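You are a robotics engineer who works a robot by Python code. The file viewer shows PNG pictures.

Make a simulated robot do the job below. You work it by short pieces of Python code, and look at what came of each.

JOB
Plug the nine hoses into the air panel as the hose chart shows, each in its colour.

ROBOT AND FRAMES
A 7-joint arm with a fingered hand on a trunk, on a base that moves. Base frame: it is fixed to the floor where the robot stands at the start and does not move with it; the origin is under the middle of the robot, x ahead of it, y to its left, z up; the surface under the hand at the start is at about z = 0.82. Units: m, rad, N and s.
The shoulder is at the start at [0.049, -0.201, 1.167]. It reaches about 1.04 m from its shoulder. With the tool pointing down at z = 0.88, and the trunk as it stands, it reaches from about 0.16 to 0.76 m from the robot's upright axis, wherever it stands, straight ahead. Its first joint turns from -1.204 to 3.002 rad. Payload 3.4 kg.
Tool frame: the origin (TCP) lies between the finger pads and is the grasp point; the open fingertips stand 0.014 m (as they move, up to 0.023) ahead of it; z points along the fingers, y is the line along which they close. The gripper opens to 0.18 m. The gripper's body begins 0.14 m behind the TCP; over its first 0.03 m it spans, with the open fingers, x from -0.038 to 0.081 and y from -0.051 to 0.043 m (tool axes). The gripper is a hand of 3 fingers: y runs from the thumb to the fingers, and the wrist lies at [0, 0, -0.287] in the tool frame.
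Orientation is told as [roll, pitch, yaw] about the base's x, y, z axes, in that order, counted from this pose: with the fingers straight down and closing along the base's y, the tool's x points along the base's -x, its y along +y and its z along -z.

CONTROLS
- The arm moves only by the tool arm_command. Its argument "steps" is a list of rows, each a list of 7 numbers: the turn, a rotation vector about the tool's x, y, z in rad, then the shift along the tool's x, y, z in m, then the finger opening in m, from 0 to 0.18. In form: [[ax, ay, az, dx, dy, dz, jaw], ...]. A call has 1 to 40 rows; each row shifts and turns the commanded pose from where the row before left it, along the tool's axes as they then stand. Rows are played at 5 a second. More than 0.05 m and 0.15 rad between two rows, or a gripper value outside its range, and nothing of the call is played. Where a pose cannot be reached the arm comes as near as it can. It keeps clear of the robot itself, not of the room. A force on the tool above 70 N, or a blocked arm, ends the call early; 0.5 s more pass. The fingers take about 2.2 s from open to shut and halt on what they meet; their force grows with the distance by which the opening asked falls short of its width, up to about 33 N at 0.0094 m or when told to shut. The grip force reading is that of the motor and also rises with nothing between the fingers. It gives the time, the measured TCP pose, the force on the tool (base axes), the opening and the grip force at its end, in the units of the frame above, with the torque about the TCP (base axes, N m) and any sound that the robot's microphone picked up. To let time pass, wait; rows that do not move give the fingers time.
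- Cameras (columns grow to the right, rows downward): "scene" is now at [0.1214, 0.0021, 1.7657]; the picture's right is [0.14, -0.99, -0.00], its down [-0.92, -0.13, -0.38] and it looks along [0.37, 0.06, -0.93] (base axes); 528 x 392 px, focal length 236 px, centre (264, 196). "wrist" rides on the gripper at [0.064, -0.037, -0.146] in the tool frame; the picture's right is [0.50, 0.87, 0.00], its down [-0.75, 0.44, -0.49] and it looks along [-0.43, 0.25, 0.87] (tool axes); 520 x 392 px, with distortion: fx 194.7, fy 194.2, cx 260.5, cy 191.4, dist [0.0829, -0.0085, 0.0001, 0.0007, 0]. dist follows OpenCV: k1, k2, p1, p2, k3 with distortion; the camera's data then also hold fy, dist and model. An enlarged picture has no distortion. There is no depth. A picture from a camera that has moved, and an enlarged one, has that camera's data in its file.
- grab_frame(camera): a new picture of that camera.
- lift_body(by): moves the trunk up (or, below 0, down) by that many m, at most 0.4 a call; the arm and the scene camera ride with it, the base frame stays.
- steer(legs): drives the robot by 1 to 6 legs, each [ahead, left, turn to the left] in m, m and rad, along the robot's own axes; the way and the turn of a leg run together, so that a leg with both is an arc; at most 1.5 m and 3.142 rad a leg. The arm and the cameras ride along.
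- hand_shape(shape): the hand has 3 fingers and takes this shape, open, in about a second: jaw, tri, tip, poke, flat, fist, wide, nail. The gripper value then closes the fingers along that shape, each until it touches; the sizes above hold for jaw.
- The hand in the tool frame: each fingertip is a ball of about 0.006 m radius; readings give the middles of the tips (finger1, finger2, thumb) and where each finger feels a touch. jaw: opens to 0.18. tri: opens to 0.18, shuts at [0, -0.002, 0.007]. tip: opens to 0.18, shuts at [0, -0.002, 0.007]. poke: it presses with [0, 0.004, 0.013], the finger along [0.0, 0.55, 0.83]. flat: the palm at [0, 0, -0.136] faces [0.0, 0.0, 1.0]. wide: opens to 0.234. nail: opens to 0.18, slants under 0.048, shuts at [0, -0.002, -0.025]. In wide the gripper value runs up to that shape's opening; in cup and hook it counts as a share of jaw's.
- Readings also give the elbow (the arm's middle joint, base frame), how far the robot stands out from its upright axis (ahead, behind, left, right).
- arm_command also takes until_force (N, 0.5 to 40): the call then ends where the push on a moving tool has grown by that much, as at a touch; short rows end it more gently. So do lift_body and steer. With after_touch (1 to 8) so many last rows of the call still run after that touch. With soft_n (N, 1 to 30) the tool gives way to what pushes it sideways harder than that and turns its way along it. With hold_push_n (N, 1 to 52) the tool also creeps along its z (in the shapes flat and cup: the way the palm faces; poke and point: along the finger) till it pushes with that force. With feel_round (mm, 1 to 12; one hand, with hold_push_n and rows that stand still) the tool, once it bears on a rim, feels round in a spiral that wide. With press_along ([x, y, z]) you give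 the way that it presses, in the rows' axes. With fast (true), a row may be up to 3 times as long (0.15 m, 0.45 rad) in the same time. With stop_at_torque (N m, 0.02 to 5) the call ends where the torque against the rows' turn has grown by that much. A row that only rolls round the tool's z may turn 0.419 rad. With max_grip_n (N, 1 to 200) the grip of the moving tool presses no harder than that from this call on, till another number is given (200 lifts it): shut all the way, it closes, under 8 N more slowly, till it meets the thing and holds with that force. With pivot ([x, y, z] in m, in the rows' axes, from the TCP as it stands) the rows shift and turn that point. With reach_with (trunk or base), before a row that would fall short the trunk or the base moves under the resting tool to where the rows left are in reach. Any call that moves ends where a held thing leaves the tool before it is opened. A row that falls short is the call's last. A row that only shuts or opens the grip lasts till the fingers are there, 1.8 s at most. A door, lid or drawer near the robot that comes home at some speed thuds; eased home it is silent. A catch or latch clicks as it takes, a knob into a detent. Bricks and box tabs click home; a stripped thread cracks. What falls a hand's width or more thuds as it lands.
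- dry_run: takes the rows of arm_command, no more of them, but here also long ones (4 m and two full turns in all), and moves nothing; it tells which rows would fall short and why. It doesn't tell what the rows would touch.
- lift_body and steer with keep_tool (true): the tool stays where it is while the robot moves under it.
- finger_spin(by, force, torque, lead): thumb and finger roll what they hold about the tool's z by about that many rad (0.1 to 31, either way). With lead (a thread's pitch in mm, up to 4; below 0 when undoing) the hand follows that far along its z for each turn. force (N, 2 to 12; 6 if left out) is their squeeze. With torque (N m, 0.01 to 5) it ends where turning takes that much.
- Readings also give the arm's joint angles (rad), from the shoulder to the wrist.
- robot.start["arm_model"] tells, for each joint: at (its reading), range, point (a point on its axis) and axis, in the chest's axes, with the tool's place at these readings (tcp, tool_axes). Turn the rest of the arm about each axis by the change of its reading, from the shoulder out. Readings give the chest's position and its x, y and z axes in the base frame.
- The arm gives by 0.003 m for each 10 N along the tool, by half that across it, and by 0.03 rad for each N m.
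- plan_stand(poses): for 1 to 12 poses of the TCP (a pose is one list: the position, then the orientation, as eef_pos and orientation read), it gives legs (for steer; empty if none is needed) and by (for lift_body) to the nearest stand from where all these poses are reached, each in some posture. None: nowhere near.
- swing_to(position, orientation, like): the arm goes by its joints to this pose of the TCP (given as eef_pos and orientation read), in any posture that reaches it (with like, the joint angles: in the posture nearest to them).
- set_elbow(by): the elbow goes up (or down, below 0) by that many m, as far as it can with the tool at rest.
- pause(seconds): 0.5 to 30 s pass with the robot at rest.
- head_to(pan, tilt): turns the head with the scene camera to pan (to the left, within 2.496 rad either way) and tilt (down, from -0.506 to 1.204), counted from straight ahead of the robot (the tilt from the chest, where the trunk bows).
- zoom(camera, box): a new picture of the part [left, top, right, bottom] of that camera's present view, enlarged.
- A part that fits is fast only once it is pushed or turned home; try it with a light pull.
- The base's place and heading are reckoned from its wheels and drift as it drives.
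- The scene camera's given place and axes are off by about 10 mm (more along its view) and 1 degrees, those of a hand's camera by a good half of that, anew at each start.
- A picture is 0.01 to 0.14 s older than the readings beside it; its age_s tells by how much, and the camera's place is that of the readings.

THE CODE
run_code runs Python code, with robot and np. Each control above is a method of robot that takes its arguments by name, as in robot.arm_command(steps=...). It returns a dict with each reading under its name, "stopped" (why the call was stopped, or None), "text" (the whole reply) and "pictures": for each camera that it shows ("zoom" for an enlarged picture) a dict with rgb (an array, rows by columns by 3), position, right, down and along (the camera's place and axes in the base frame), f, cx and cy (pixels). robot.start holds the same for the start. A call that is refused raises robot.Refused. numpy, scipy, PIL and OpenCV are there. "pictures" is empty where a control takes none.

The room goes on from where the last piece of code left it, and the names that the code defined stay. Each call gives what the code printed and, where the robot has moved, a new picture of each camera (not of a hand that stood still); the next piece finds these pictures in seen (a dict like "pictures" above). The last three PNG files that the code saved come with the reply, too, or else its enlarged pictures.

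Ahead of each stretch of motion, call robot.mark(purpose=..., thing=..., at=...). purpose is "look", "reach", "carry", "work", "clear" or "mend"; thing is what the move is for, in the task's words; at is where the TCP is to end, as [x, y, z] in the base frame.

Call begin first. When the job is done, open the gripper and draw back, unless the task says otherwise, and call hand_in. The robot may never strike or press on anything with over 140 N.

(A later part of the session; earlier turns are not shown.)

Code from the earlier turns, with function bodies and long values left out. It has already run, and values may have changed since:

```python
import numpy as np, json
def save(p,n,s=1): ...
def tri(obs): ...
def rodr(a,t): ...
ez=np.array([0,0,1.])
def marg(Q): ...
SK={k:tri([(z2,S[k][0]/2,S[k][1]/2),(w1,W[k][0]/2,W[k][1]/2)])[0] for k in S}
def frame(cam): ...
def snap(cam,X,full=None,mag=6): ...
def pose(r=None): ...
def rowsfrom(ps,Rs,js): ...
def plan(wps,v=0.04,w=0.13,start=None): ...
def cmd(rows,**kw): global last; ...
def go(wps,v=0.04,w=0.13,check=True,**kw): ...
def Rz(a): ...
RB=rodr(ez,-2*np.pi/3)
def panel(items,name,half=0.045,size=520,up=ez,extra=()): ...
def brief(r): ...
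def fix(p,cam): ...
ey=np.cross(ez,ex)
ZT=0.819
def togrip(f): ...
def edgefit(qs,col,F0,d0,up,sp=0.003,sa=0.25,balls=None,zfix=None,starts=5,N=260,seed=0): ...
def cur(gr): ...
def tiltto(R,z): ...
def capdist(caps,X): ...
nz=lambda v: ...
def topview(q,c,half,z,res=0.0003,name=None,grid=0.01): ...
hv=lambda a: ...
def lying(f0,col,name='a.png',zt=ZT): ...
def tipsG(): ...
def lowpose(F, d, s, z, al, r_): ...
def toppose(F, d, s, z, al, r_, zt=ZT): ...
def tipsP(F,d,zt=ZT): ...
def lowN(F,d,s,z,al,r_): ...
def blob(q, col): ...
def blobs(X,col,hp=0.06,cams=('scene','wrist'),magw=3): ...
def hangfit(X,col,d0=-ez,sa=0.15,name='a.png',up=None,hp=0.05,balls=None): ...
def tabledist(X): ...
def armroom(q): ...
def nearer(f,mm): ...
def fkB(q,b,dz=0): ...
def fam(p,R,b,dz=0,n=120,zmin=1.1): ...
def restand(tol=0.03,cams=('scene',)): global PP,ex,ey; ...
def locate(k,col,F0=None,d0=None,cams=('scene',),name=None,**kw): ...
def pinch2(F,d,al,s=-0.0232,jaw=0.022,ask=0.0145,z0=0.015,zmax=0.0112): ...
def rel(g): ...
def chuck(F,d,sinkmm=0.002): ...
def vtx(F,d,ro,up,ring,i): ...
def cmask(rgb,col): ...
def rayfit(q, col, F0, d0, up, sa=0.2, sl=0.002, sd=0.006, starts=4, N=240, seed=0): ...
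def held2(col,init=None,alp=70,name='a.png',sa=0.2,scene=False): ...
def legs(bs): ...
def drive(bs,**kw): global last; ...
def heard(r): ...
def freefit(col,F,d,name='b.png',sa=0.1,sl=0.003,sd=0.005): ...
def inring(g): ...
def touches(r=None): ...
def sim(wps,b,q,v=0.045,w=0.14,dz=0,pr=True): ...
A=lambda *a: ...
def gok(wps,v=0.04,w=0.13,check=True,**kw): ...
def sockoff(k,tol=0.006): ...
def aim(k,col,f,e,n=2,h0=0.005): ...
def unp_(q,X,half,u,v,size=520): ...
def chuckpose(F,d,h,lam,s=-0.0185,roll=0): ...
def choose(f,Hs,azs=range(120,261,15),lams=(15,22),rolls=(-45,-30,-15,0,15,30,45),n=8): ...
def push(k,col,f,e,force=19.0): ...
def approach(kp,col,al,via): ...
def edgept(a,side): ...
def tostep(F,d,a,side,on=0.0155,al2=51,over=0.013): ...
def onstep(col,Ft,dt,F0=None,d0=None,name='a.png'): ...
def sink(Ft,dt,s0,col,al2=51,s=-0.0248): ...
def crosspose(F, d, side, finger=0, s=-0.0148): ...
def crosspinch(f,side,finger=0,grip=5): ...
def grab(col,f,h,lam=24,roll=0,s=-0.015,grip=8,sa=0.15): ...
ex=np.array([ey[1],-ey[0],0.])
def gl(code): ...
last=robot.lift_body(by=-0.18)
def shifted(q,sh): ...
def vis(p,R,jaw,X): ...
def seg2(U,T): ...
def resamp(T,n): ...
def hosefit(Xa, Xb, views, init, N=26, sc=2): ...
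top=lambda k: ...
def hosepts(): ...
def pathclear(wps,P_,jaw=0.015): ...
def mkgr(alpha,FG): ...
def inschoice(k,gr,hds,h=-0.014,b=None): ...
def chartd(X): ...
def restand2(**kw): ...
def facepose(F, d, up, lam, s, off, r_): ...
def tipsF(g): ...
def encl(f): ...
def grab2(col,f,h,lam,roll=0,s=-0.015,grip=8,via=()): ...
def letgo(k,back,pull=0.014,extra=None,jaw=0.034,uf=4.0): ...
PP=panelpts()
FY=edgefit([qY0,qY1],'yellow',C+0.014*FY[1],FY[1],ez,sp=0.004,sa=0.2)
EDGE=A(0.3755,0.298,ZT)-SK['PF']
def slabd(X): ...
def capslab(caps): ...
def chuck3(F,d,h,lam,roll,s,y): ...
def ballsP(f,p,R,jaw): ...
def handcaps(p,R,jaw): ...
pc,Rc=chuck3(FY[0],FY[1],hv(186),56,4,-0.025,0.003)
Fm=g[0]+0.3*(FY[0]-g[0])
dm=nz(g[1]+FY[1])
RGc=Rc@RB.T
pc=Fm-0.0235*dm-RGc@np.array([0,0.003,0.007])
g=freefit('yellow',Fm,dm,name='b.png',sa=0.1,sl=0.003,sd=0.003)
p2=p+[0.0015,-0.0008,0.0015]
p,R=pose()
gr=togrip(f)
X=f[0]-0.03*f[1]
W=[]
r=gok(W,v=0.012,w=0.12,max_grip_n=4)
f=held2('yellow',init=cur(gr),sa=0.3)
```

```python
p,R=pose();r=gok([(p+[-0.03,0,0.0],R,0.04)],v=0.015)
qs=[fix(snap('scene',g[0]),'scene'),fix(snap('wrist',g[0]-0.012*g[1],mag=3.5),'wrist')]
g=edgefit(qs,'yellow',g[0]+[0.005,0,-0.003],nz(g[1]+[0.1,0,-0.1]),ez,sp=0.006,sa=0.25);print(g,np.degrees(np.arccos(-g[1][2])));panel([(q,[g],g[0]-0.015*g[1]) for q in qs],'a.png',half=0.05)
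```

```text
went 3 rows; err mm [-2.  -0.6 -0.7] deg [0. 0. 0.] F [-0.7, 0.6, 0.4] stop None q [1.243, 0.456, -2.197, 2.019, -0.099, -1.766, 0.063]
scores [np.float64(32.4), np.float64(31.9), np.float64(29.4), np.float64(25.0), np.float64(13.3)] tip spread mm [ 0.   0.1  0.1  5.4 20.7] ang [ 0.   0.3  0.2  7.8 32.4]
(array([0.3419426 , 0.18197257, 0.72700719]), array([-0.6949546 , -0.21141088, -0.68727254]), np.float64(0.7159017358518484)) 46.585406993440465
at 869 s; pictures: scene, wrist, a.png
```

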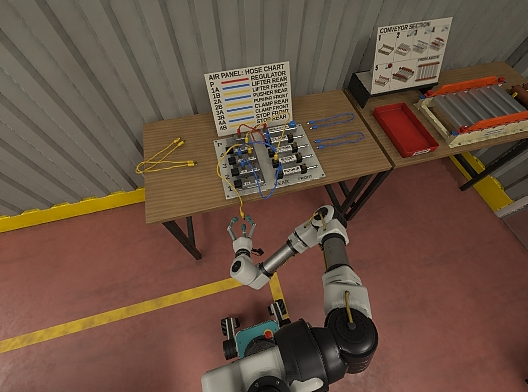

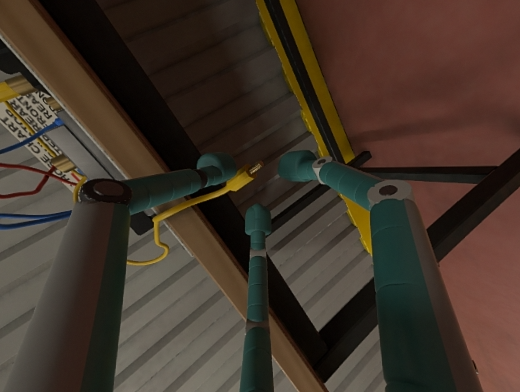

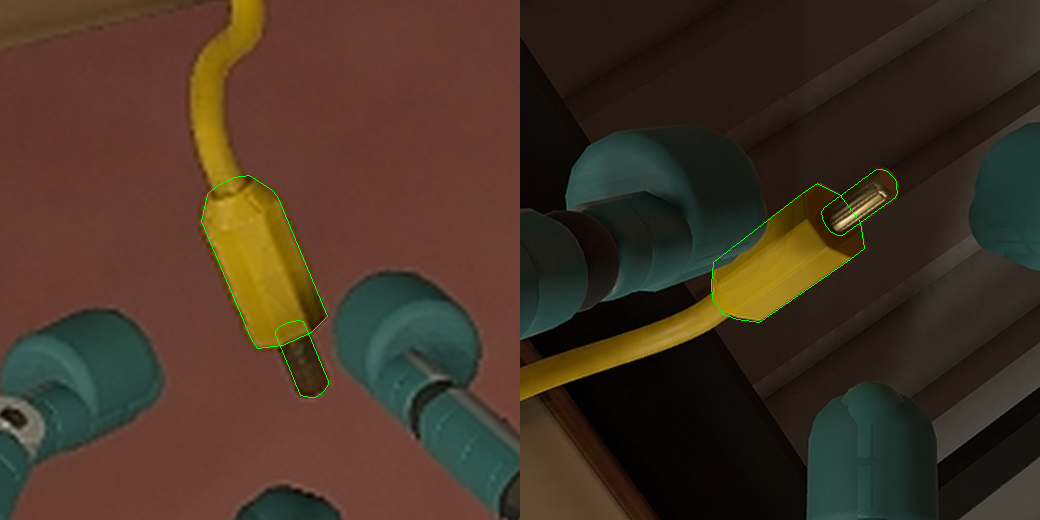

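```python
def crossR(d,zt,side,finger=0):
    # tool z along zt (made square to d, then kept); the single finger on the side: side*cross(d,z)
    zt=nz(zt);l=nz(np.cross(d,zt))*side;y=-l;RG=np.c_[np.cross(y,zt),y,zt]
    return RG@Rz(np.radians([0,120,-120][finger]))@RB,l
def crossT(F,d,zt,side,finger=0,s=-0.0135):
    R,l=crossR(d,zt,side,finger);return F+s*d-0.003*l-0.007*R[:,2],R
def crossscan(k,tilts=(0,10,20),azs=range(0,360,15),s=-0.0145):
    P_=PP[np.linalg.norm((PP-SK[k])[:,:2],axis=1)>0.0095];HP_=hosepts()
    for tl in tilts:
        row=[]
        for az in azs:
            b=[]
            for side in (1,-1):
                zt=hv(az)*np.cos(np.radians(tl))-ez*np.sin(np.radians(tl));T,R=crossT(SK[k],-ez,zt,side,0,s);c=handcaps(T,R,0.021)[:13]
                b.append((min(capdist(c,P_).min(),min(min(a[2],b_[2])-r_ for a,b_,r_ in c)-0.8275),capdist(c,HP_).min()-0.003))
            if max(b)[0]>0.002: row.append((az,[(int(x*1000),int(y*1000)) for x,y in b]))
        print(k,tl,row)
for k_ in ('CF','LF','SF','PF','1A','4A','1B','2B','LR'): crossscan(k_)
```

```text
CF 0 []
CF 10 []
CF 20 [(0, [(3, 15), (3, 34)]), (15, [(-3, 28), (4, 48)]), (30, [(-6, 36), (4, 54)]), (45, [(3, 41), (4, 53)]), (60, [(4, 46), (4, 50)]), (75, [(4, 49), (4, 48)]), (90, [(3, 52), (3, 44)]), (105, [(3, 53), (3, 40)]), (120, [(4, 54), (4, 34)]), (135, [(4, 54), (1, 26)]), (150, [(4, 52), (3, 16)]), (165, [(2, 46), (3, 3)]), (180, [(3, 39), (3, -6)]), (195, [(3, 26), (3, -10)]), (210, [(3, 12), (3, -10)]), (225, [(3, 0), (1, -11)]), (240, [(4, -9), (-2, -8)]), (270, [(3, -51), (1, -52)]), (285, [(-7, -42), (3, -41)]), (300, [(3, -44), (4, -40)]), (315, [(3, -31), (2, -32)]), (330, [(3, -25), (-5, -22)]), (345, [(3, -1), (-7, 10)])]
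LF 0 []
LF 10 []
LF 20 [(0, [(3, 44), (3, 47)]), (15, [(-3, 53), (4, 68)]), (30, [(-6, 60), (4, 75)]), (45, [(3, 65), (4, 72)]), (60, [(4, 67), (4, 70)]), (75, [(4, 70), (4, 67)]), (90, [(3, 73), (3, 64)]), (105, [(3, 76), (3, 58)]), (120, [(4, 70), (4, 48)]), (135, [(4, 58), (4, 33)]), (150, [(4, 48), (-5, 16)]), (165, [(4, 34), (-7, 3)]), (180, [(-1, 12), (3, -3)]), (195, [(-3, -3), (3, -4)]), (210, [(-6, -8), (3, -8)]), (240, [(4, -41), (-4, -45)]), (270, [(3, -36), (3, -35)]), (300, [(3, -19), (-2, -19)]), (315, [(-7, -18), (2, -23)]), (330, [(3, -33), (-5, -28)]), (345, [(3, 18), (-7, 24)])]
SF 0 []
SF 10 []
SF 20 [(0, [(3, 77), (3, 49)]), (15, [(-3, 80), (3, 72)]), (30, [(-6, 83), (4, 90)]), (45, [(3, 85), (4, 94)]), (60, [(4, 88), (4, 91)]), (75, [(4, 91), (4, 88)]), (90, [(3, 95), (3, 85)]), (105, [(3, 95), (3, 83)]), (120, [(4, 92), (4, 80)]), (135, [(4, 73), (4, 72)]), (150, [(4, 57), (-5, 56)]), (165, [(4, 22), (-7, 17)]), (180, [(3, -18), (3, -23)]), (195, [(-3, -48), (3, -49)]), (210, [(-6, -50), (3, -51)]), (240, [(4, -52), (3, -50)]), (255, [(4, -36), (-6, -35)]), (270, [(3, -38), (1, -33)]), (300, [(3, -20), (-2, -25)]), (315, [(-7, -52), (4, -48)]), (330, [(3, -5), (-5, 0)]), (345, [(3, 48), (-7, 32)])]
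PF 0 []
PF 10 []
PF 20 [(0, [(3, 88), (3, 74)]), (15, [(3, 90), (3, 85)]), (30, [(4, 90), (4, 90)]), (45, [(4, 91), (4, 94)]), (60, [(4, 93), (4, 98)]), (75, [(4, 96), (4, 103)]), (90, [(3, 100), (3, 102)]), (105, [(3, 104), (3, 98)]), (120, [(4, 100), (4, 94)]), (135, [(4, 96), (4, 92)]), (150, [(4, 79), (-5, 79)]), (165, [(4, 34), (-7, 28)]), (180, [(3, -24), (3, -30)]), (195, [(-3, -42), (3, -41)]), (210, [(-6, -30), (3, -29)]), (225, [(3, -51), (3, -50)]), (240, [(4, -47), (-4, -45)]), (270, [(3, -23), (1, -24)]), (285, [(-7, -17), (3, -20)]), (300, [(3, -47), (4, -49)]), (315, [(3, -25), (4, -20)]), (330, [(3, 26), (4, 32)]), (345, [(3, 75), (4, 57)])]
1A 0 []
1A 10 []
1A 20 [(0, [(3, 0), (3, -1)]), (15, [(3, -4), (3, -9)]), (30, [(3, -29), (3, -31)]), (45, [(3, -30), (0, -28)]), (60, [(3, -14), (-6, -13)]), (75, [(3, -14), (-6, -15)]), (90, [(3, -22), (2, -21)]), (105, [(-2, -3), (4, -7)]), (195, [(-8, -6), (3, -6)]), (210, [(-6, -9), (2, 6)]), (225, [(3, 0), (-6, -10)]), (240, [(3, 7), (0, 4)]), (255, [(4, 14), (3, 17)]), (270, [(3, 21), (3, 29)]), (285, [(3, 25), (3, 30)]), (300, [(3, 28), (3, 27)]), (315, [(3, 31), (3, 21)]), (330, [(3, 18), (3, 15)]), (345, [(3, -2), (3, 7)])]
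4A 0 []
4A 10 [(240, [(2, 27), (-4, 24)])]
4A 20 [(75, [(3, -49), (-6, -50)]), (90, [(3, -48), (2, -47)]), (105, [(-2, -44), (4, -49)]), (150, [(3, -7), (-5, -4)]), (165, [(3, -8), (1, 7)]), (180, [(-7, 0), (3, 14)]), (210, [(3, 18), (-5, -3)]), (225, [(4, 21), (3, 10)]), (240, [(4, 24), (3, 23)]), (255, [(4, 27), (3, 34)]), (270, [(3, 31), (3, 33)]), (285, [(3, 22), (3, 29)]), (300, [(3, 10), (3, 25)]), (315, [(-6, -3), (3, 22)]), (345, [(3, 8), (-7, 1)])]
1B 0 []
1B 10 []
1B 20 [(0, [(3, -5), (3, -7)]), (15, [(3, -16), (3, -16)]), (30, [(3, -6), (3, -9)]), (45, [(3, -4), (3, -9)]), (60, [(3, -7), (3, -5)]), (75, [(3, -9), (-7, 7)]), (90, [(3, -6), (3, 15)]), (135, [(-7, -52), (3, -50)]), (150, [(3, -30), (-5, -36)]), (165, [(3, -34), (-7, -37)]), (225, [(3, 14), (0, 2)]), (255, [(3, -1), (-6, -6)]), (270, [(3, -9), (3, 0)]), (285, [(-2, -2), (3, -4)]), (300, [(-6, 3), (3, -9)]), (315, [(-4, -7), (3, -1)]), (330, [(3, 3), (3, 9)]), (345, [(3, 4), (3, -1)])]
2B 0 []
2B 10 []
2B 20 [(0, [(0, -7), (3, -10)]), (15, [(-3, -39), (3, -43)]), (30, [(-6, -36), (3, -32)]), (45, [(3, -13), (-4, -11)]), (60, [(3, 0), (2, 0)]), (90, [(3, 1), (3, 2)]), (105, [(-8, -19), (4, -22)]), (120, [(0, -42), (4, -44)]), (135, [(-6, -36), (3, -33)]), (165, [(3, -40), (-7, -36)]), (255, [(3, -5), (-6, -6)]), (270, [(3, 9), (3, -5)]), (285, [(-2, 21), (3, -7)]), (330, [(3, 0), (-5, -4)])]
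LR 0 []
LR 10 []
LR 20 [(0, [(3, -41), (-3, -37)]), (15, [(-8, -4), (3, -6)]), (30, [(-6, 8), (2, 1)]), (45, [(3, -2), (-6, -10)]), (60, [(4, -9), (0, 2)]), (75, [(4, -4), (-4, -1)]), (90, [(3, 0), (3, -8)]), (105, [(-2, 2), (3, -6)]), (120, [(3, 2), (4, -3)]), (135, [(-6, -14), (4, -17)]), (165, [(3, -8), (-7, -9)]), (180, [(3, -9), (-1, -5)]), (195, [(-7, -8), (3, -1)]), (210, [(-6, -5), (2, -9)]), (225, [(2, -30), (-6, -34)]), (240, [(4, -20), (0, -15)]), (270, [(3, -14), (2, -17)]), (285, [(-8, -18), (3, -16)]), (315, [(-6, -49), (4, -48)]), (345, [(4, -21), (-7, -26)])]
at 869 s; pictures: none, as the robot has not moved
```

```python
k='CF';P_=PP[np.linalg.norm((PP-SK[k])[:,:2],axis=1)>0.0095]
for tl in (0,10,20,30):
    for az in (45,60,75,90,105,120):
        o=[]
        for side in (1,-1):
            zt=hv(az)*np.cos(np.radians(tl))-ez*np.sin(np.radians(tl));T,R=crossT(SK[k],-ez,zt,side,0,-0.0145);c=handcaps(T,R,0.021)
            dd=[capdist([c_],P_).min() for c_ in c];o.append((int(min(dd)*1000),int(np.argmin(dd))))
        print(tl,az,o,end=' | ')
    print()
for b in ([0.0,-0.15,0.3],[0.0,0.0,0.1],[0.05,-0.3,0.3]):
  for tl in (0,25):
    for az in (60,90):
        for side in (1,-1):
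            o=[]
            for fi in range(3):
                zt=hv(az)*np.cos(np.radians(tl))-ez*np.sin(np.radians(tl));T,R=crossT(SK[k],-ez,zt,side,fi);qq=fam(T,R,np.array(b),n=24,zmin=1.0)
                cam=T+R@[0.064,-0.037,-0.16];o.append((None if qq is None else (round(float(marg(qq)),2),round(float(qq[6]),1)),round(float(cam[2]),2)))
            print(b,tl,az,side,o)
```

```text
0 45 [(-7, 6), (-1, 10)] | 0 60 [(-5, 6), (-7, 10)] | 0 75 [(-3, 7), (-7, 10)] | 0 90 [(-1, 5), (-1, 9)] | 0 105 [(-2, 2), (-1, 9)] | 0 120 [(-7, 6), (0, 9)] | 
10 45 [(-5, 6), (-4, 13)] | 10 60 [(-1, 7), (1, 9)] | 10 75 [(-1, 7), (1, 9)] | 10 90 [(0, 5), (0, 9)] | 10 105 [(0, 5), (1, 9)] | 10 120 [(1, 5), (-7, 10)] | 
20 45 [(3, 6), (4, 9)] | 20 60 [(4, 5), (4, 9)] | 20 75 [(4, 5), (4, 9)] | 20 90 [(3, 5), (3, 9)] | 20 105 [(3, 5), (3, 9)] | 20 120 [(4, 5), (4, 9)] | 
30 45 [(3, 6), (5, 9)] | 30 60 [(5, 5), (5, 9)] | 30 75 [(5, 5), (5, 9)] | 30 90 [(5, 5), (5, 9)] | 30 105 [(5, 5), (5, 9)] | 30 120 [(5, 5), (-5, 10)] | 
[0.0, -0.15, 0.3] 0 60 1 [((0.69, -0.2), 0.96), ((0.6, 2.0), 0.83), ((0.65, -2.2), 0.89)]
[0.0, -0.15, 0.3] 0 60 -1 [((0.12, -2.9), 0.83), ((0.67, -1.2), 0.96), ((0.6, 1.0), 0.89)]
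[0.0, -0.15, 0.3] 0 90 1 [((0.24, 0.4), 0.96), ((0.14, 2.4), 0.83), ((0.31, -1.7), 0.89)]
[0.0, -0.15, 0.3] 0 90 -1 [((0.27, -2.7), 0.83), ((0.31, -0.6), 0.96), ((0.22, 1.5), 0.89)]
[0.0, -0.15, 0.3] 25 60 1 [((0.22, 2.8), 1.02), ((0.49, -0.6), 0.91), ((0.52, 1.6), 0.97)]
[0.0, -0.15, 0.3] 25 60 -1 [((0.5, 0.4), 0.91), ((0.48, 2.5), 1.02), ((0.5, -1.7), 0.97)]
[0.0, -0.15, 0.3] 25 90 1 [((0.27, 1.3), 1.02), ((0.09, -2.9), 0.91), ((0.53, -0.7), 0.97)]
[0.0, -0.15, 0.3] 25 90 -1 [((0.65, -1.6), 0.91), ((0.64, 0.4), 1.02), ((0.5, 2.5), 0.97)]
[0.0, 0.0, 0.1] 0 60 1 [((0.45, 0.2), 0.96), ((0.02, 2.5), 0.83), ((0.43, -1.9), 0.89)]
[0.0, 0.0, 0.1] 0 60 -1 [((0.16, -2.8), 0.83), ((0.43, -0.8), 0.96), ((0.36, 1.3), 0.89)]
[0.0, 0.0, 0.1] 0 90 1 [((0.28, 0.5), 0.96), ((0.28, 2.6), 0.83), ((0.27, -1.6), 0.89)]
[0.0, 0.0, 0.1] 0 90 -1 [((0.24, -2.2), 0.83), ((0.28, -0.5), 0.96), ((0.27, 1.6), 0.89)]
[0.0, 0.0, 0.1] 25 60 1 [((0.62, 1.7), 1.02), ((0.6, -2.3), 0.91), ((0.62, -0.4), 0.97)]
[0.0, 0.0, 0.1] 25 60 -1 [((0.63, -1.3), 0.91), ((0.63, 0.7), 1.02), ((0.03, 1.8), 0.97)]
[0.0, 0.0, 0.1] 25 90 1 [((0.59, 1.3), 1.02), ((0.2, -2.8), 0.91), ((0.63, -0.8), 0.97)]
[0.0, 0.0, 0.1] 25 90 -1 [((0.1, -2.1), 0.91), ((0.64, 0.3), 1.02), ((0.62, 2.4), 0.97)]
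[0.05, -0.3, 0.3] 0 60 1 [((0.79, -0.8), 0.96), ((0.79, 1.3), 0.83), ((0.12, -2.9), 0.89)]
[0.05, -0.3, 0.3] 0 60 -1 [((0.66, 2.3), 0.83), ((0.8, -1.8), 0.96), ((0.8, 0.3), 0.89)]
[0.05, -0.3, 0.3] 0 90 1 [((0.4, 0.3), 0.96), ((0.24, 2.3), 0.83), ((0.4, -1.8), 0.89)]
[0.05, -0.3, 0.3] 0 90 -1 [((0.19, -2.8), 0.83), ((0.21, -0.9), 0.96), ((0.38, 1.3), 0.89)]
[0.05, -0.3, 0.3] 25 60 1 [((0.51, -1.9), 1.02), ((0.46, -0.2), 0.91), ((0.51, 2.2), 0.97)]
[0.05, -0.3, 0.3] 25 60 -1 [((0.5, 1.0), 0.91), ((0.41, 2.5), 1.02), ((0.5, -1.0), 0.97)]
[0.05, -0.3, 0.3] 25 90 1 [((0.7, 1.8), 1.02), ((0.68, -2.3), 0.91), ((0.68, -0.4), 0.97)]
[0.05, -0.3, 0.3] 25 90 -1 [((0.72, -1.4), 0.91), ((0.72, 0.7), 1.02), ((0.17, 2.4), 0.97)]
at 869 s; pictures: none, as the robot has not moved
```

```python
FY=g;qc=np.array(last['joint angles']);bc=np.array(last['robot x, y, heading']);d_=FY[1]
n_=nz(-ez-(-ez@d_)*d_)          # square to the plug, pointing down and toward the table
lam=np.radians(68);zp=np.cos(lam)*d_+np.sin(lam)*n_;print(zp)
bI=np.array([0.02,-0.2,0.3])
for side in (1,-1):
    for fi in range(3):
        T,R=crossT(FY[0],d_,zp,side,fi,-0.0135);hd=np.degrees(np.arctan2(*(-(R@RB.T)[[1,0],1])))%360
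        print('---',side,fi,'heading',round(hd),'slab',round(capslab(handcaps(T,R,0.032))*1000),'hoses',round(capdist(handcaps(T,R,0.032),hosepts()).min()*1000))
        q_=sim([(T-0.04*R[:,2],R,None),(T,R,None)],bc,qc)
        dT=R.T@d_;FT=R.T@(FY[0]-T)
        for az in (55,90):
            zt=hv(az)*np.cos(np.radians(22))-ez*np.sin(np.radians(22));Ti,Ri=crossT(SK['CF'],-ez,zt,side,fi,-0.0135)
            Rm=Rz(np.radians(20))@R;q2_=sim([(A(0.30,0.24,0.85),R,None),(A(0.36,0.20,1.13),Rm,None)],bc,q_,pr=False)
            sim([(Ti+[-0.02,-0.02,0.15],Ri,None),(Ti,Ri,None)],bI,q2_)
```

```text
[ 0.34930852  0.10626251 -0.93096285]
--- 1 0 heading 287 slab 6 hoses 31
15 rows; end [ 2.01  0.41 -2.57  2.01  0.92 -0.65 -1.91  0.    1.26] min margins [0.86 0.81 0.   0.26 1.91 0.31 1.09] err 0.0 elbow 1.03
11 rows; end [ 1.12  1.19 -1.56  2.03 -0.24 -0.24 -2.19  0.    1.08] min margins [0.71 1.19 0.69 0.14 1.11 0.77 0.02] err 0.0 elbow 1.08
13 rows; end [ 1.72  1.02 -2.25  1.57  0.2   0.69 -2.63  0.    1.16] min margins [0.   1.13 0.   0.2  1.22 0.37 0.  ] err 0.117 elbow 1.16
--- 1 1 heading 165 slab 6 hoses 42
7 rows; end [ 1.42  0.69 -1.78  2.01  0.86 -1.2  -0.27  0.    1.08] min margins [1.5  0.93 0.45 0.3  1.96 0.31 2.73] err 0.0 elbow 1.03
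11 rows; end [ 0.87  1.16 -1.28  2.09  0.08 -0.31 -0.48  0.    1.04] min margins [1.06 1.19 1.2  0.13 1.26 0.51 2.11] err 0.0 elbow 1.04
13 rows; end [ 1.1   1.05 -1.09  1.68  2.3  -0.8  -2.71  0.    1.06] min margins [1.06 1.17 1.26 0.43 0.56 0.5  0.29] err 0.0 elbow 1.06
--- 1 2 heading 49 slab 6 hoses 42
19 rows; end [ 0.72  0.46 -0.91  1.96  0.53 -1.67  1.33  0.    0.89] min margins [1.75 0.86 0.44 0.44 2.29 0.08 1.65] err 0.0 elbow 0.89
11 rows; end [ 0.32  0.82 -0.47  2.2   0.69 -0.7   0.72  0.    0.91] min margins [1.48 0.98 1.81 0.12 1.51 0.09 1.81] err 0.0 elbow 0.91
13 rows; end [ 0.6   0.68 -0.24  1.73  1.73 -1.24 -0.36  0.    0.92] min margins [1.49 0.96 1.83 0.43 1.04 0.08 1.88] err 0.0 elbow 0.92
--- -1 0 heading 107 slab -6 hoses 36
12 rows; end [ 1.08  0.67 -1.36  1.99  0.75 -1.42  0.57  0.    0.99] min margins [1.73 0.89 0.45 0.34 2.06 0.24 2.41] err 0.0 elbow 0.99
11 rows; end [ 0.47  1.   -0.72  2.17  0.56 -0.51 -0.07  0.    0.97] min margins [1.39 1.06 1.67 0.13 1.44 0.21 2.84] err 0.0 elbow 0.97
13 rows; end [ 0.71  0.83 -0.47  1.7   1.9  -1.08 -1.47  0.    0.96] min margins [1.39 1.04 1.68 0.44 0.89 0.2  1.54] err 0.0 elbow 0.96
--- -1 1 heading 345 slab -6 hoses 36
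22 rows; end [ 2.01  0.43 -2.57  2.01  0.92 -0.65 -2.98  0.    1.26] min margins [0.86 0.83 0.   0.29 1.9  0.29 0.02] err 0.0 elbow 1.02
10 rows; end [ 1.38  1.19 -1.84  1.94 -0.64 -0.18 -2.74  0.    1.11] min margins [0.24 1.   0.   0.08 1.95 1.33 0.  ] err 0.032 elbow 1.11
14 rows; end [ 0.84  0.9  -0.86  1.35 -0.86  0.99 -3.    0.    0.99] min margins [0.23 0.94 0.   0.1  1.91 1.02 0.  ] err 0.066 elbow 0.99
--- -1 2 heading 229 slab -6 hoses 0
9 rows; end [ 1.78  0.61 -2.23  2.02  0.93 -0.92 -1.11  0.    1.18] min margins [1.12 0.93 0.33 0.26 1.89 0.33 1.89] err 0.0 elbow 1.03
11 rows; end [ 1.13  1.19 -1.58  2.01 -0.26 -0.22 -1.11  0.    1.08] min margins [0.65 1.18 0.61 0.15 1.08 0.82 1.05] err 0.0 elbow 1.08
13 rows; end [ 0.83  1.18 -0.89  2.02  1.65 -0.58 -3.    0.12  1.06] min margins [0.67 0.71 0.78 0.45 0.82 0.3  0.  ] err 0.146 elbow 0.84
at 869 s; pictures: none, as the robot has not moved
```

```python
lam=np.radians(66);zp=np.cos(lam)*d_+np.sin(lam)*n_;T,Rx=crossT(FY[0],d_,zp,1,1,-0.0142);print(capslab(handcaps(T,Rx,0.032)),ballsP(FY,T,Rx,0.032))
robot.mark(purpose='reach',thing='yellow hose plug, hanging',at=T.tolist())
p,R=pose();W=[(T-0.035*Rx[:,2]+[-0.012,0,0],Rx,0.034),(T-0.018*Rx[:,2],Rx,0.034,0.012)]
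Pp=np.array([FY[0]+s_*d_ for s_ in np.arange(-0.03,0.015,0.003)]);print(pathclear(W,Pp,0.036))
r=gok(W,v=0.02,w=0.12);g=freefit('yellow',FY[0],d_,name='b.png',sa=0.08,sl=0.003,sd=0.003)
```

```text
0.004107747743115725 (array([  3.2, -31.6, -14.2]), array([16., 16., 19.]))
[16, 18, 21, 24, 27, 30, 31, 31, 31, 30, 29, 28, 26, 25, 18, 10]
went 9 rows; err mm [ 1.1 -0.1  1.2] deg [ 0.1  0.  -0.4] F [-1.4, -0.2, -0.9] stop None q [1.428, 0.696, -1.742, 2.046, 0.922, -1.264, -0.295]
scores [36.7, 36.7, 36.7] ang [0.  0.  0.2] F [0.3395 0.1816 0.7311] d [-0.68 -0.19 -0.71] moved [-2.4 -0.4  4.1]
at 872 s; pictures: scene, wrist, b.png
```

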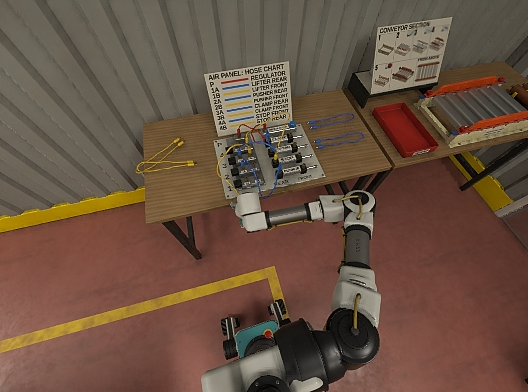

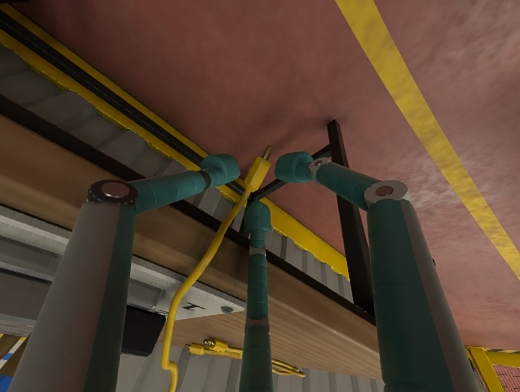

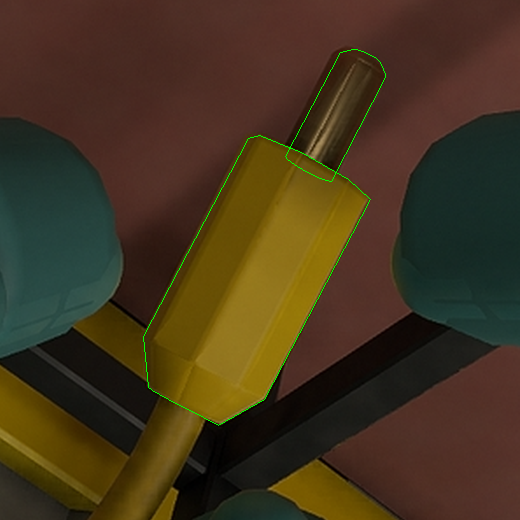

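```python
def ringoff(g):
    # the plug's point s=-0.0142 relative to the fingertip ring's centre: along the plug, toward the single finger, along the tool
    p,R=pose();v=g[0]-0.0142*g[1]-(p+0.007*R[:,2]);l=nz(np.cross(g[1],R[:,2]));a=np.cross(R[:,2],l);a*=np.sign(a@g[1]);return (np.array([v@a,v@l,v@R[:,2]])*1000).round(1)
T,Rx=crossT(g[0],nz(g[1]+d_),zp,1,1,-0.0142)
r=go([(T,Rx,0.032)],v=0.008,until_force=3,check=False);g=freefit('yellow',g[0],g[1],name='b.png',sa=0.05,sl=0.002,sd=0.003);o=ringoff(g);print(o)
if np.abs(o-[0,3,0]).max()>1.8:
    T,_=crossT(g[0],g[1],zp,1,1,-0.0142);r=go([(T,Rx,0.032)],v=0.008,check=False);print(ringoff(g))
r=cmd([[0,0,0,0,0,0,0.0]],max_grip_n=6);brief(r);f=held2('yellow',init=g[:2],sa=0.2);print(ringoff(f))
```

```text
went 2 rows; err mm [ 0.1  0.2 -1.3] deg [ 0. -0. -0.] F [0.4, -0.2, 0.2] stop None q [1.403, 0.684, -1.747, 2.019, 0.901, -1.251, -0.279]
scores [37.4, 37.3, 37.3] ang [0.  0.1 0.1] F [0.3392 0.1809 0.7295] d [-0.67 -0.2  -0.71] moved [-0.3 -0.7 -1.6]
[ 0.9  3.8 -0.2]
  p [0.3464, 0.1868, 0.7465] F [0.2, -0.1, -0.6] T [0.0, -0.01, -0.01] w 0.0146 g 4.2
  tipsG [[1.7, -13.5, 6.9], [10.5, 2.8, 5.4], [-10.8, 5.2, 6.7]]
  > mean force: [-0.15, -0.08, -0.16]
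  touchG [[-0.8, -12.6, 13.1], [9.2, 4.1, 5.9], [-6.3, 4.8, 6.8]]
scores [17.8, 17.8, 17.7, 16.5] ang [0.  0.1 0.1 0.6] k 0.977 | tilt 37.4 G: F [-6.8 -8.7 13.6] alpha 35.8 side -20.1 ball dist [11.4 11.4  9.4] ball s [ -3.  -19.3 -13.1]
[-1.1  2.6 -1.2]
at 874 s; pictures: scene, wrist, b.png, a.png
```

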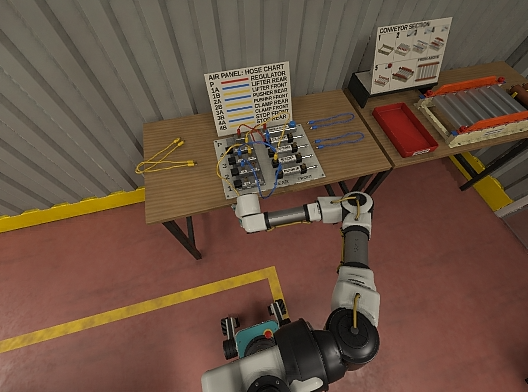

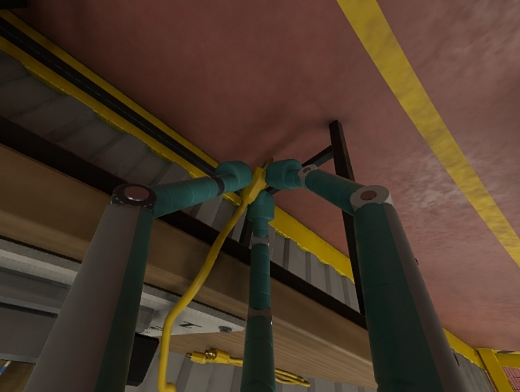

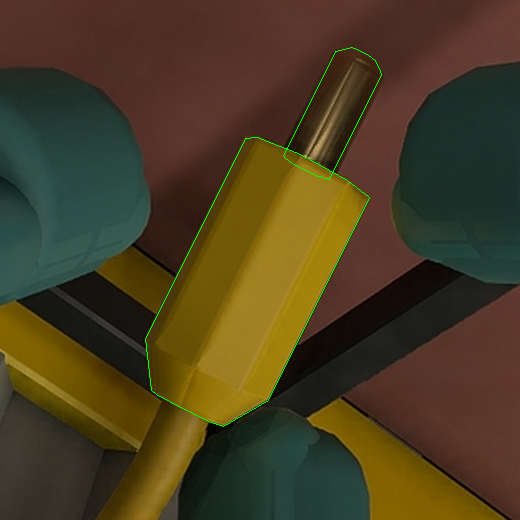

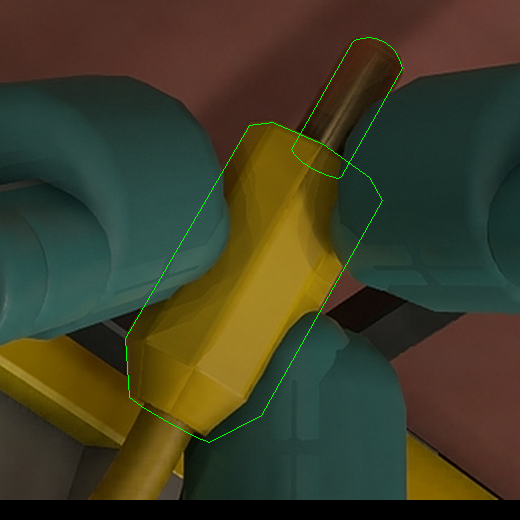

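```python
gr=togrip(f);p,R=pose();qc=np.array(last['joint angles']);bc=np.array(last['robot x, y, heading'])
W=[(p+[-0.03,0.025,0.02],R,None,0.02),(A(0.31,0.245,0.90),R,None),(A(0.33,0.24,1.05),Rz(np.radians(10))@R,None),(A(0.40,0.20,1.14),tiltto(Rz(np.radians(25))@R,[0.05,0.15,-1]),None)]
print(pathclear(W,hosepts()));q_=sim(W,bc,qc);print(robot.dry_run(steps=plan(W,0.04,0.13))['text'])
for b in ([0.0,-0.1,0.2],[0.02,-0.2,0.3],[0.0,-0.05,0.1]):
    print(b,fkB(q_,np.array(b))[0]);inschoice('CF',gr,range(170,281,15),b=b)
```

```text
[58, 75, 78, 78, 77, 76, 77, 80, 85, 92, 98, 104, 110, 115, 121, 128, 134, 140, 147, 153, 159, 164, 168, 171, 173, 174, 175, 177, 178, 181]
12 rows; end [ 1.95  0.44 -1.32  1.37  1.79 -1.82 -1.19  0.    1.28] min margins [1.01 0.84 0.82 0.37 1.07 0.18 1.82] err 0.0 elbow 1.08
every row is in reach
fingertips at the last pose, as now bent (base frame): [[0.385, 0.199, 1.134], [0.401, 0.211, 1.137], [0.407, 0.192, 1.133]]
[0.0, -0.1, 0.2] [ 0.66665025 -0.03782626  1.14002548]
170 panel [5, -1] chart 134 hoses [7, 2, -3, -9, 3, 29] [ 1.67  0.83 -2.09  2.24  0.22 -1.39  0.26]
185 panel [-3, -6] chart 129 hoses [19, 11, 3, -8, 7, 30] [ 1.6   1.01 -2.02  2.24  0.12 -1.05  0.02]
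200 panel [0, -4] chart 124 hoses [29, 18, 10, -6, 11, 32] [ 1.77  1.12 -2.21  2.17  0.07 -0.63 -0.09]
215 panel [6, 0] chart 119 hoses [36, 24, 14, -3, 13, 34] [ 1.65  1.2  -2.02  2.11  0.43 -0.33 -0.64]
230 panel [6, 0] chart 115 hoses [42, 29, 16, 0, 9, 35] [ 1.69  1.19 -1.88  2.02  1.62 -0.33 -1.87]
245 panel [6, -1] chart 113 hoses [46, 34, 19, 4, 5, 36] [ 1.57  1.11 -1.62  1.75  2.25 -0.67 -2.62]
260 panel [6, -1] chart 109 hoses [49, 37, 22, 7, 2, 37] [ 1.57  0.97 -1.58  1.44  2.47 -1.02 -2.97]
275 panel [6, 0] chart 98 hoses [51, 39, 25, 4, 0, 36] [ 1.68  0.75 -1.78  1.05  2.69 -1.35  2.99]
[0.02, -0.2, 0.3] [ 0.67711276 -0.07158289  1.14002548]
170 panel [5, -1] chart 134 hoses [7, 2, -3, -9, 3, 29] [ 1.54  0.69 -1.94  2.21  0.27 -1.61  0.28]
185 panel [-3, -6] chart 129 hoses [19, 11, 3, -8, 7, 30] [ 1.55  0.87 -1.97  2.26  0.15 -1.29  0.1 ]
200 panel [0, -4] chart 124 hoses [29, 18, 10, -6, 11, 32] [ 1.8   0.98 -2.26  2.23  0.05 -0.86  0.09]
215 panel [6, 0] chart 119 hoses [36, 24, 14, -3, 13, 34] [ 1.74  1.11 -2.17  2.15  0.11 -0.49 -0.22]
230 panel [6, 0] chart 115 hoses [42, 29, 16, 0, 9, 35] [ 1.77  1.14 -2.13  2.09  0.65 -0.21 -0.88]
245 panel [6, -1] chart 113 hoses [46, 34, 19, 4, 5, 36] [ 1.8   1.09 -1.95  1.93  2.1  -0.39 -2.34]
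260 panel [6, -1] chart 109 hoses [49, 37, 22, 7, 2, 37] [ 1.55  1.02 -1.57  1.66  2.34 -0.81 -2.75]
275 panel [6, 0] chart 98 hoses [51, 39, 25, 4, 0, 36] [ 1.45  0.87 -1.38  1.36  2.37 -1.2  -2.98]
[0.0, -0.05, 0.1] [ 0.6695268  -0.05469084  1.14002548]
170 panel [5, -1] chart 134 hoses [7, 2, -3, -9, 3, 29] [ 1.53  0.86 -1.92  2.22  0.18 -1.31  0.1 ]
185 panel [-3, -6] chart 129 hoses [19, 11, 3, -8, 7, 30] [ 1.44  1.03 -1.82  2.21  0.15 -0.96 -0.16]
200 panel [0, -4] chart 124 hoses [29, 18, 10, -6, 11, 32] [ 1.71  1.11 -2.12  2.13  0.15 -0.53 -0.23]
215 panel [6, 0] chart 119 hoses [36, 24, 14, -3, 13, 34] [ 1.76  1.14 -2.12  2.05  0.59 -0.22 -0.79]
230 panel [6, 0] chart 115 hoses [42, 29, 16, 0, 9, 35] [ 1.81  1.1  -1.96  1.91  2.05 -0.36 -2.27]
245 panel [6, -1] chart 113 hoses [46, 34, 19, 4, 5, 36] [ 1.71  1.01 -1.79  1.61  2.48 -0.74 -2.83]
260 panel [6, -1] chart 109 hoses [49, 37, 22, 7, 2, 37] [ 1.5   0.87 -1.45  1.31  2.42 -1.16 -3.  ]
275 panel [6, 0] chart 98 hoses [51, 39, 25, 4, 0, 36] [ 1.6   0.64 -1.61  0.89  2.58 -1.5   2.97]
at 874 s; pictures: scene, wrist
```

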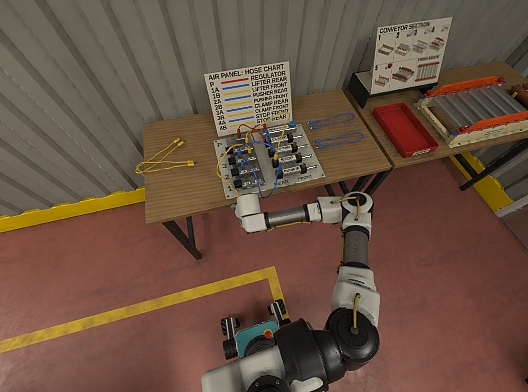

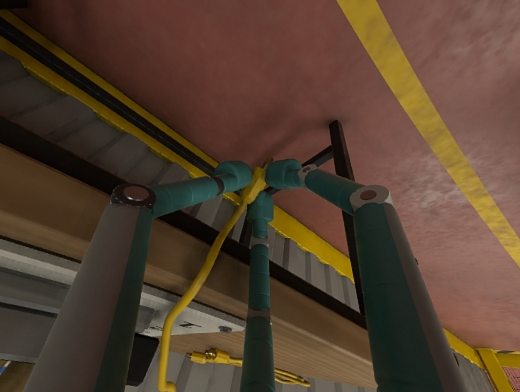

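```python
robot.mark(purpose='carry',thing='yellow hose plug back to CLAMP FRONT',at=(SK['CF']+[0,0,0.03]).tolist())
r=gok(W,v=0.04,max_grip_n=7);print(touches(),heard(r));f=held2('yellow',init=cur(gr),name='c.png');gr=togrip(f)
if touches()==3:
    drive([[0.02,-0.2,0.3]]);print(heard(last));sh=restand2(cams=('scene','wrist'),tol=0.025)
    f=held2('yellow',init=cur(gr),name='c.png');gr=togrip(f)
save(frame('wrist'),'a.png',2);qf=fix(snap('scene',A(0.64,0.02,0.97),mag=3.2),'scene');save(qf,'b.png',2)
```

```text
went 13 rows; err mm [-3.1  1.5 -0.9] deg [-0.4 -0.1 -0. ] F [-0.1, 1.1, 0.3] stop None q [1.951, 0.452, -1.309, 1.431, 1.805, -1.82, -1.143]
3 []
scores [3.5, -1.7, -2.1, -2.4] ang [ 0.  13.8 12.7 13.3] k 0.972 | tilt 54.4 G: F [ 1.6 -7.1 20.4] alpha 33.0 side 7.0 ball dist [14.4 12.3 10.9] ball s [ -4.9 -18.2 -19.3]
base [-0.2695, 0.2027, 0.103] stopped in leg 1: the held thing left the tool; the commanded pose is now the measured one tcp [0.3992, 0.2006, 1.139] g 7.0 0.0001
['heard: thud']
scene 2B [-0.1  0.1] 0.79 | scene 1A [-0.1  0.1] 0.81 | wrist 2B [-1.5  0. ] 0.79 | wrist 1A [-1.6  0.2] 0.79 | wrist 1B [-1.7  0.1] 0.78 | 
rms mm 0.055 max 0.37 cal [[ 1.9 -4.2  5.7  6.4  3.7  3.3]
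 [ 0.5  1.3  2.3 -3.8  9.7 -6.7]] sd wrist [0.3 0.3 0.6 0.5 0.5 0.7] stands [[  6.4  -7.4 -12.2]
 [  6.   -4.7  -7.7]
 [  5.4  -4.5  -7.9]
 [  5.6  -4.5  -7.9]
 [  6.4  -5.6  -9.7]
 [  1.6  -7.6 -11.2]
 [ -2.   -4.4  -7.3]
 [ -0.1  -5.2  -4.6]
 [  2.4  -6.6  -6.4]
 [  0.3  -4.8 -10.7]
 [ -2.1  -2.4  -6.3]
 [  0.3   3.5   2.4]
 [  0.2  -0.1  -1.8]
 [  0.3  -0.8  -1.7]
 [  1.3  -0.   -0.7]
 [  0.7   1.1  -0.3]
 [  2.1   0.7   3.2]
 [  1.6   0.2   2.3]] sd sock [0.41 0.4  0.52]
panel shift mm [-1.7 -0.1] deg -0.09 5
scores [-0.9, -0.9, -1.0, -1.0] ang [0.  0.6 1.1 1.2] k 0.974 | tilt 61.1 G: F [ 4.  -8.3 21.6] alpha 29.3 side 18.8 ball dist [11.6  8.6  7.5] ball s [ -9.7 -14.6 -16.6]
at 882 s; pictures: scene, wrist, c.png, a.png, b.png
```

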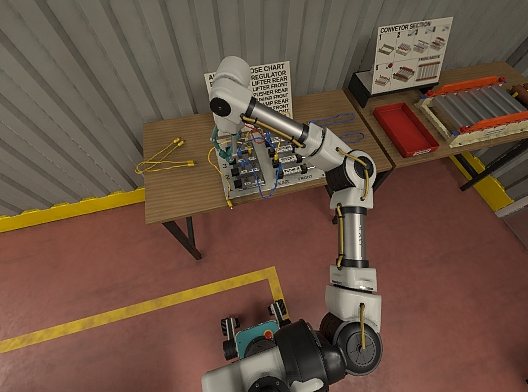

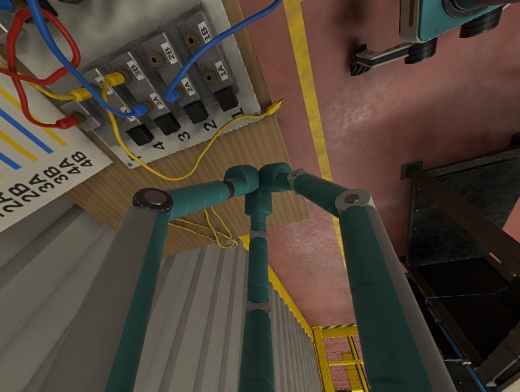

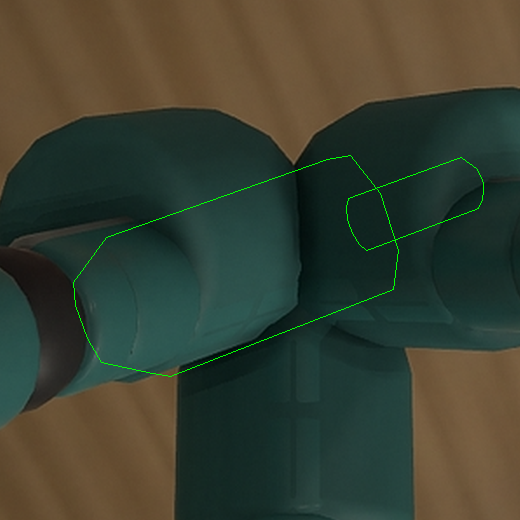

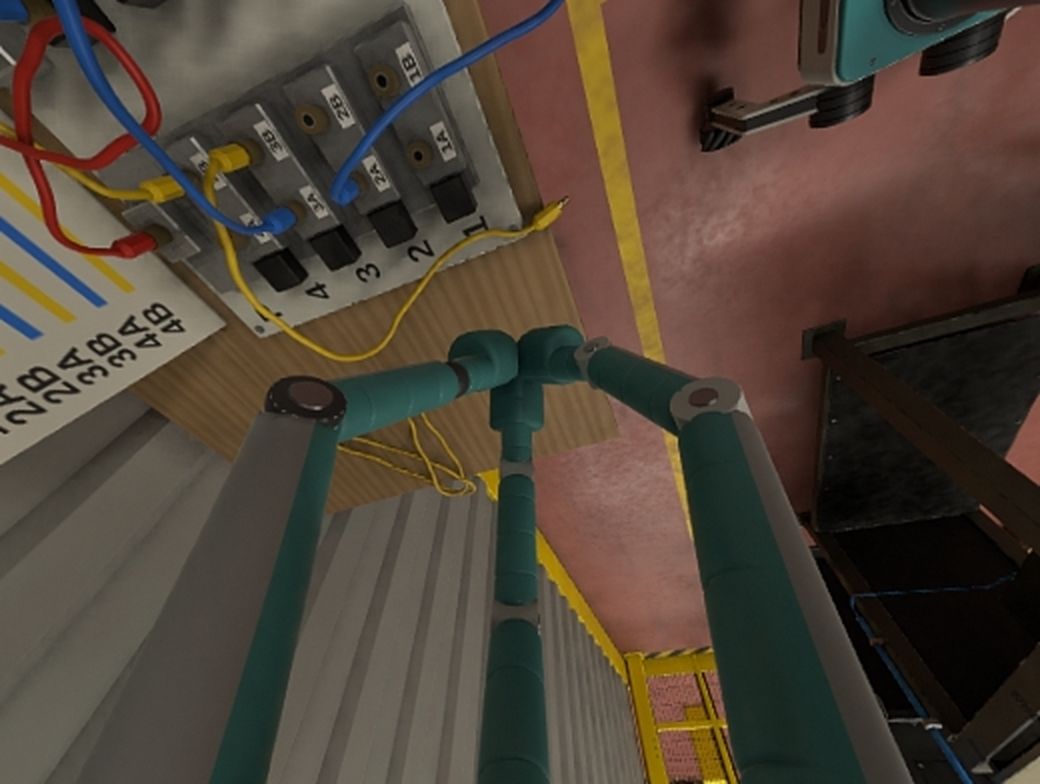

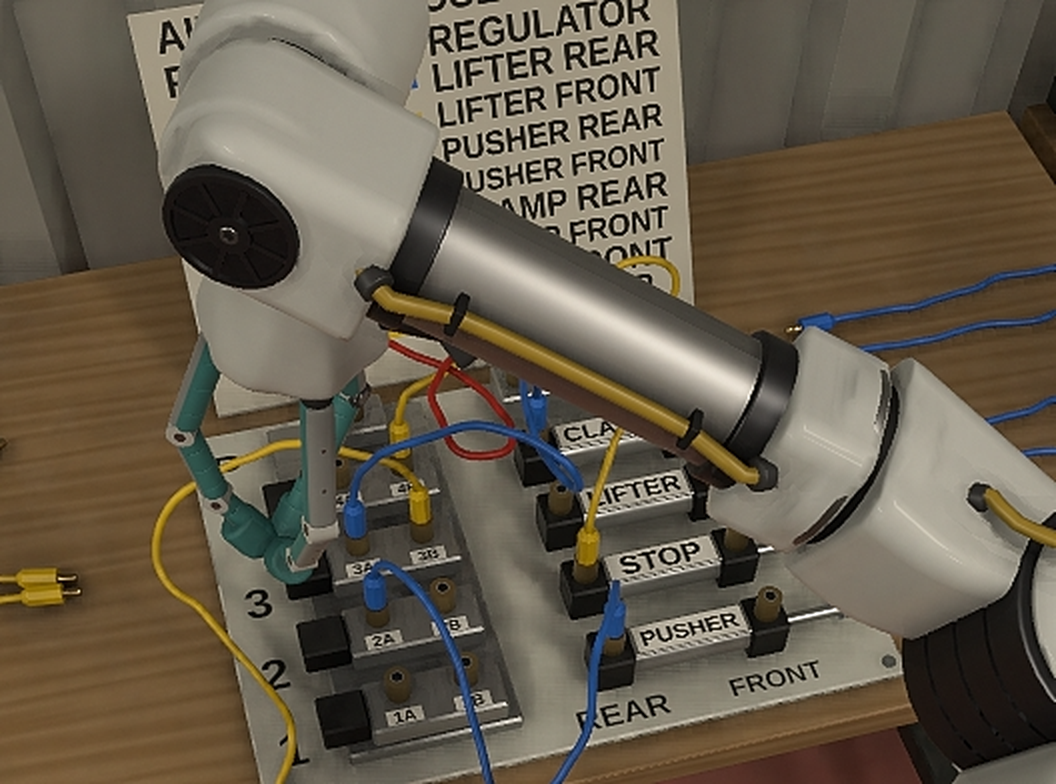

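```python
s=fix(frame('scene'),'scene');w=fix(frame('wrist'),'wrist');X,e=tri([(s,230,203),(w,274,107)]);print(X,e)
qs=[fix(snap('scene',X),'scene'),fix(snap('wrist',X,mag=6),'wrist')]
FY=edgefit(qs,'yellow',X+0.012*hv(205),hv(205),ez,sp=0.005,sa=0.25);print(FY,np.degrees(np.arctan2(FY[1][1],FY[1][0])),np.degrees(np.arcsin(FY[1][2])));panel([(q,[FY],FY[0]-0.015*FY[1]) for q in qs],'a.png',half=0.05)
topview(qs[1],(0.40,0.24),0.07,ZT,res=0.0002,name='b.png',grid=0.005);print('out of edge mm',-(FY[0]-SK['PF']-EDGE)@ex*1000)
qf=fix(snap('scene',A(0.48,0.24,0.87),mag=5),'scene');save(qf,'c.png',2)
```

```text
[0.37386623 0.22926366 0.83642512] [np.float64(0.0024759370846911873), np.float64(0.002475937084691008)]
scores [np.float64(55.0), np.float64(55.0), np.float64(55.0), np.float64(55.0), np.float64(54.9)] tip spread mm [0.  0.1 0.1 0.1 0.1] ang [0.  0.2 0.  0.3 0. ]
(array([0.36332118, 0.2287946 , 0.82521207]), array([-0.92246719, -0.26989935, -0.27605909]), np.float64(0.7889827960107021)) -163.69135657502554 -16.02513875296102
out of edge mm 14.470794417124708
at 882 s; pictures: a.png, b.png, c.png
```

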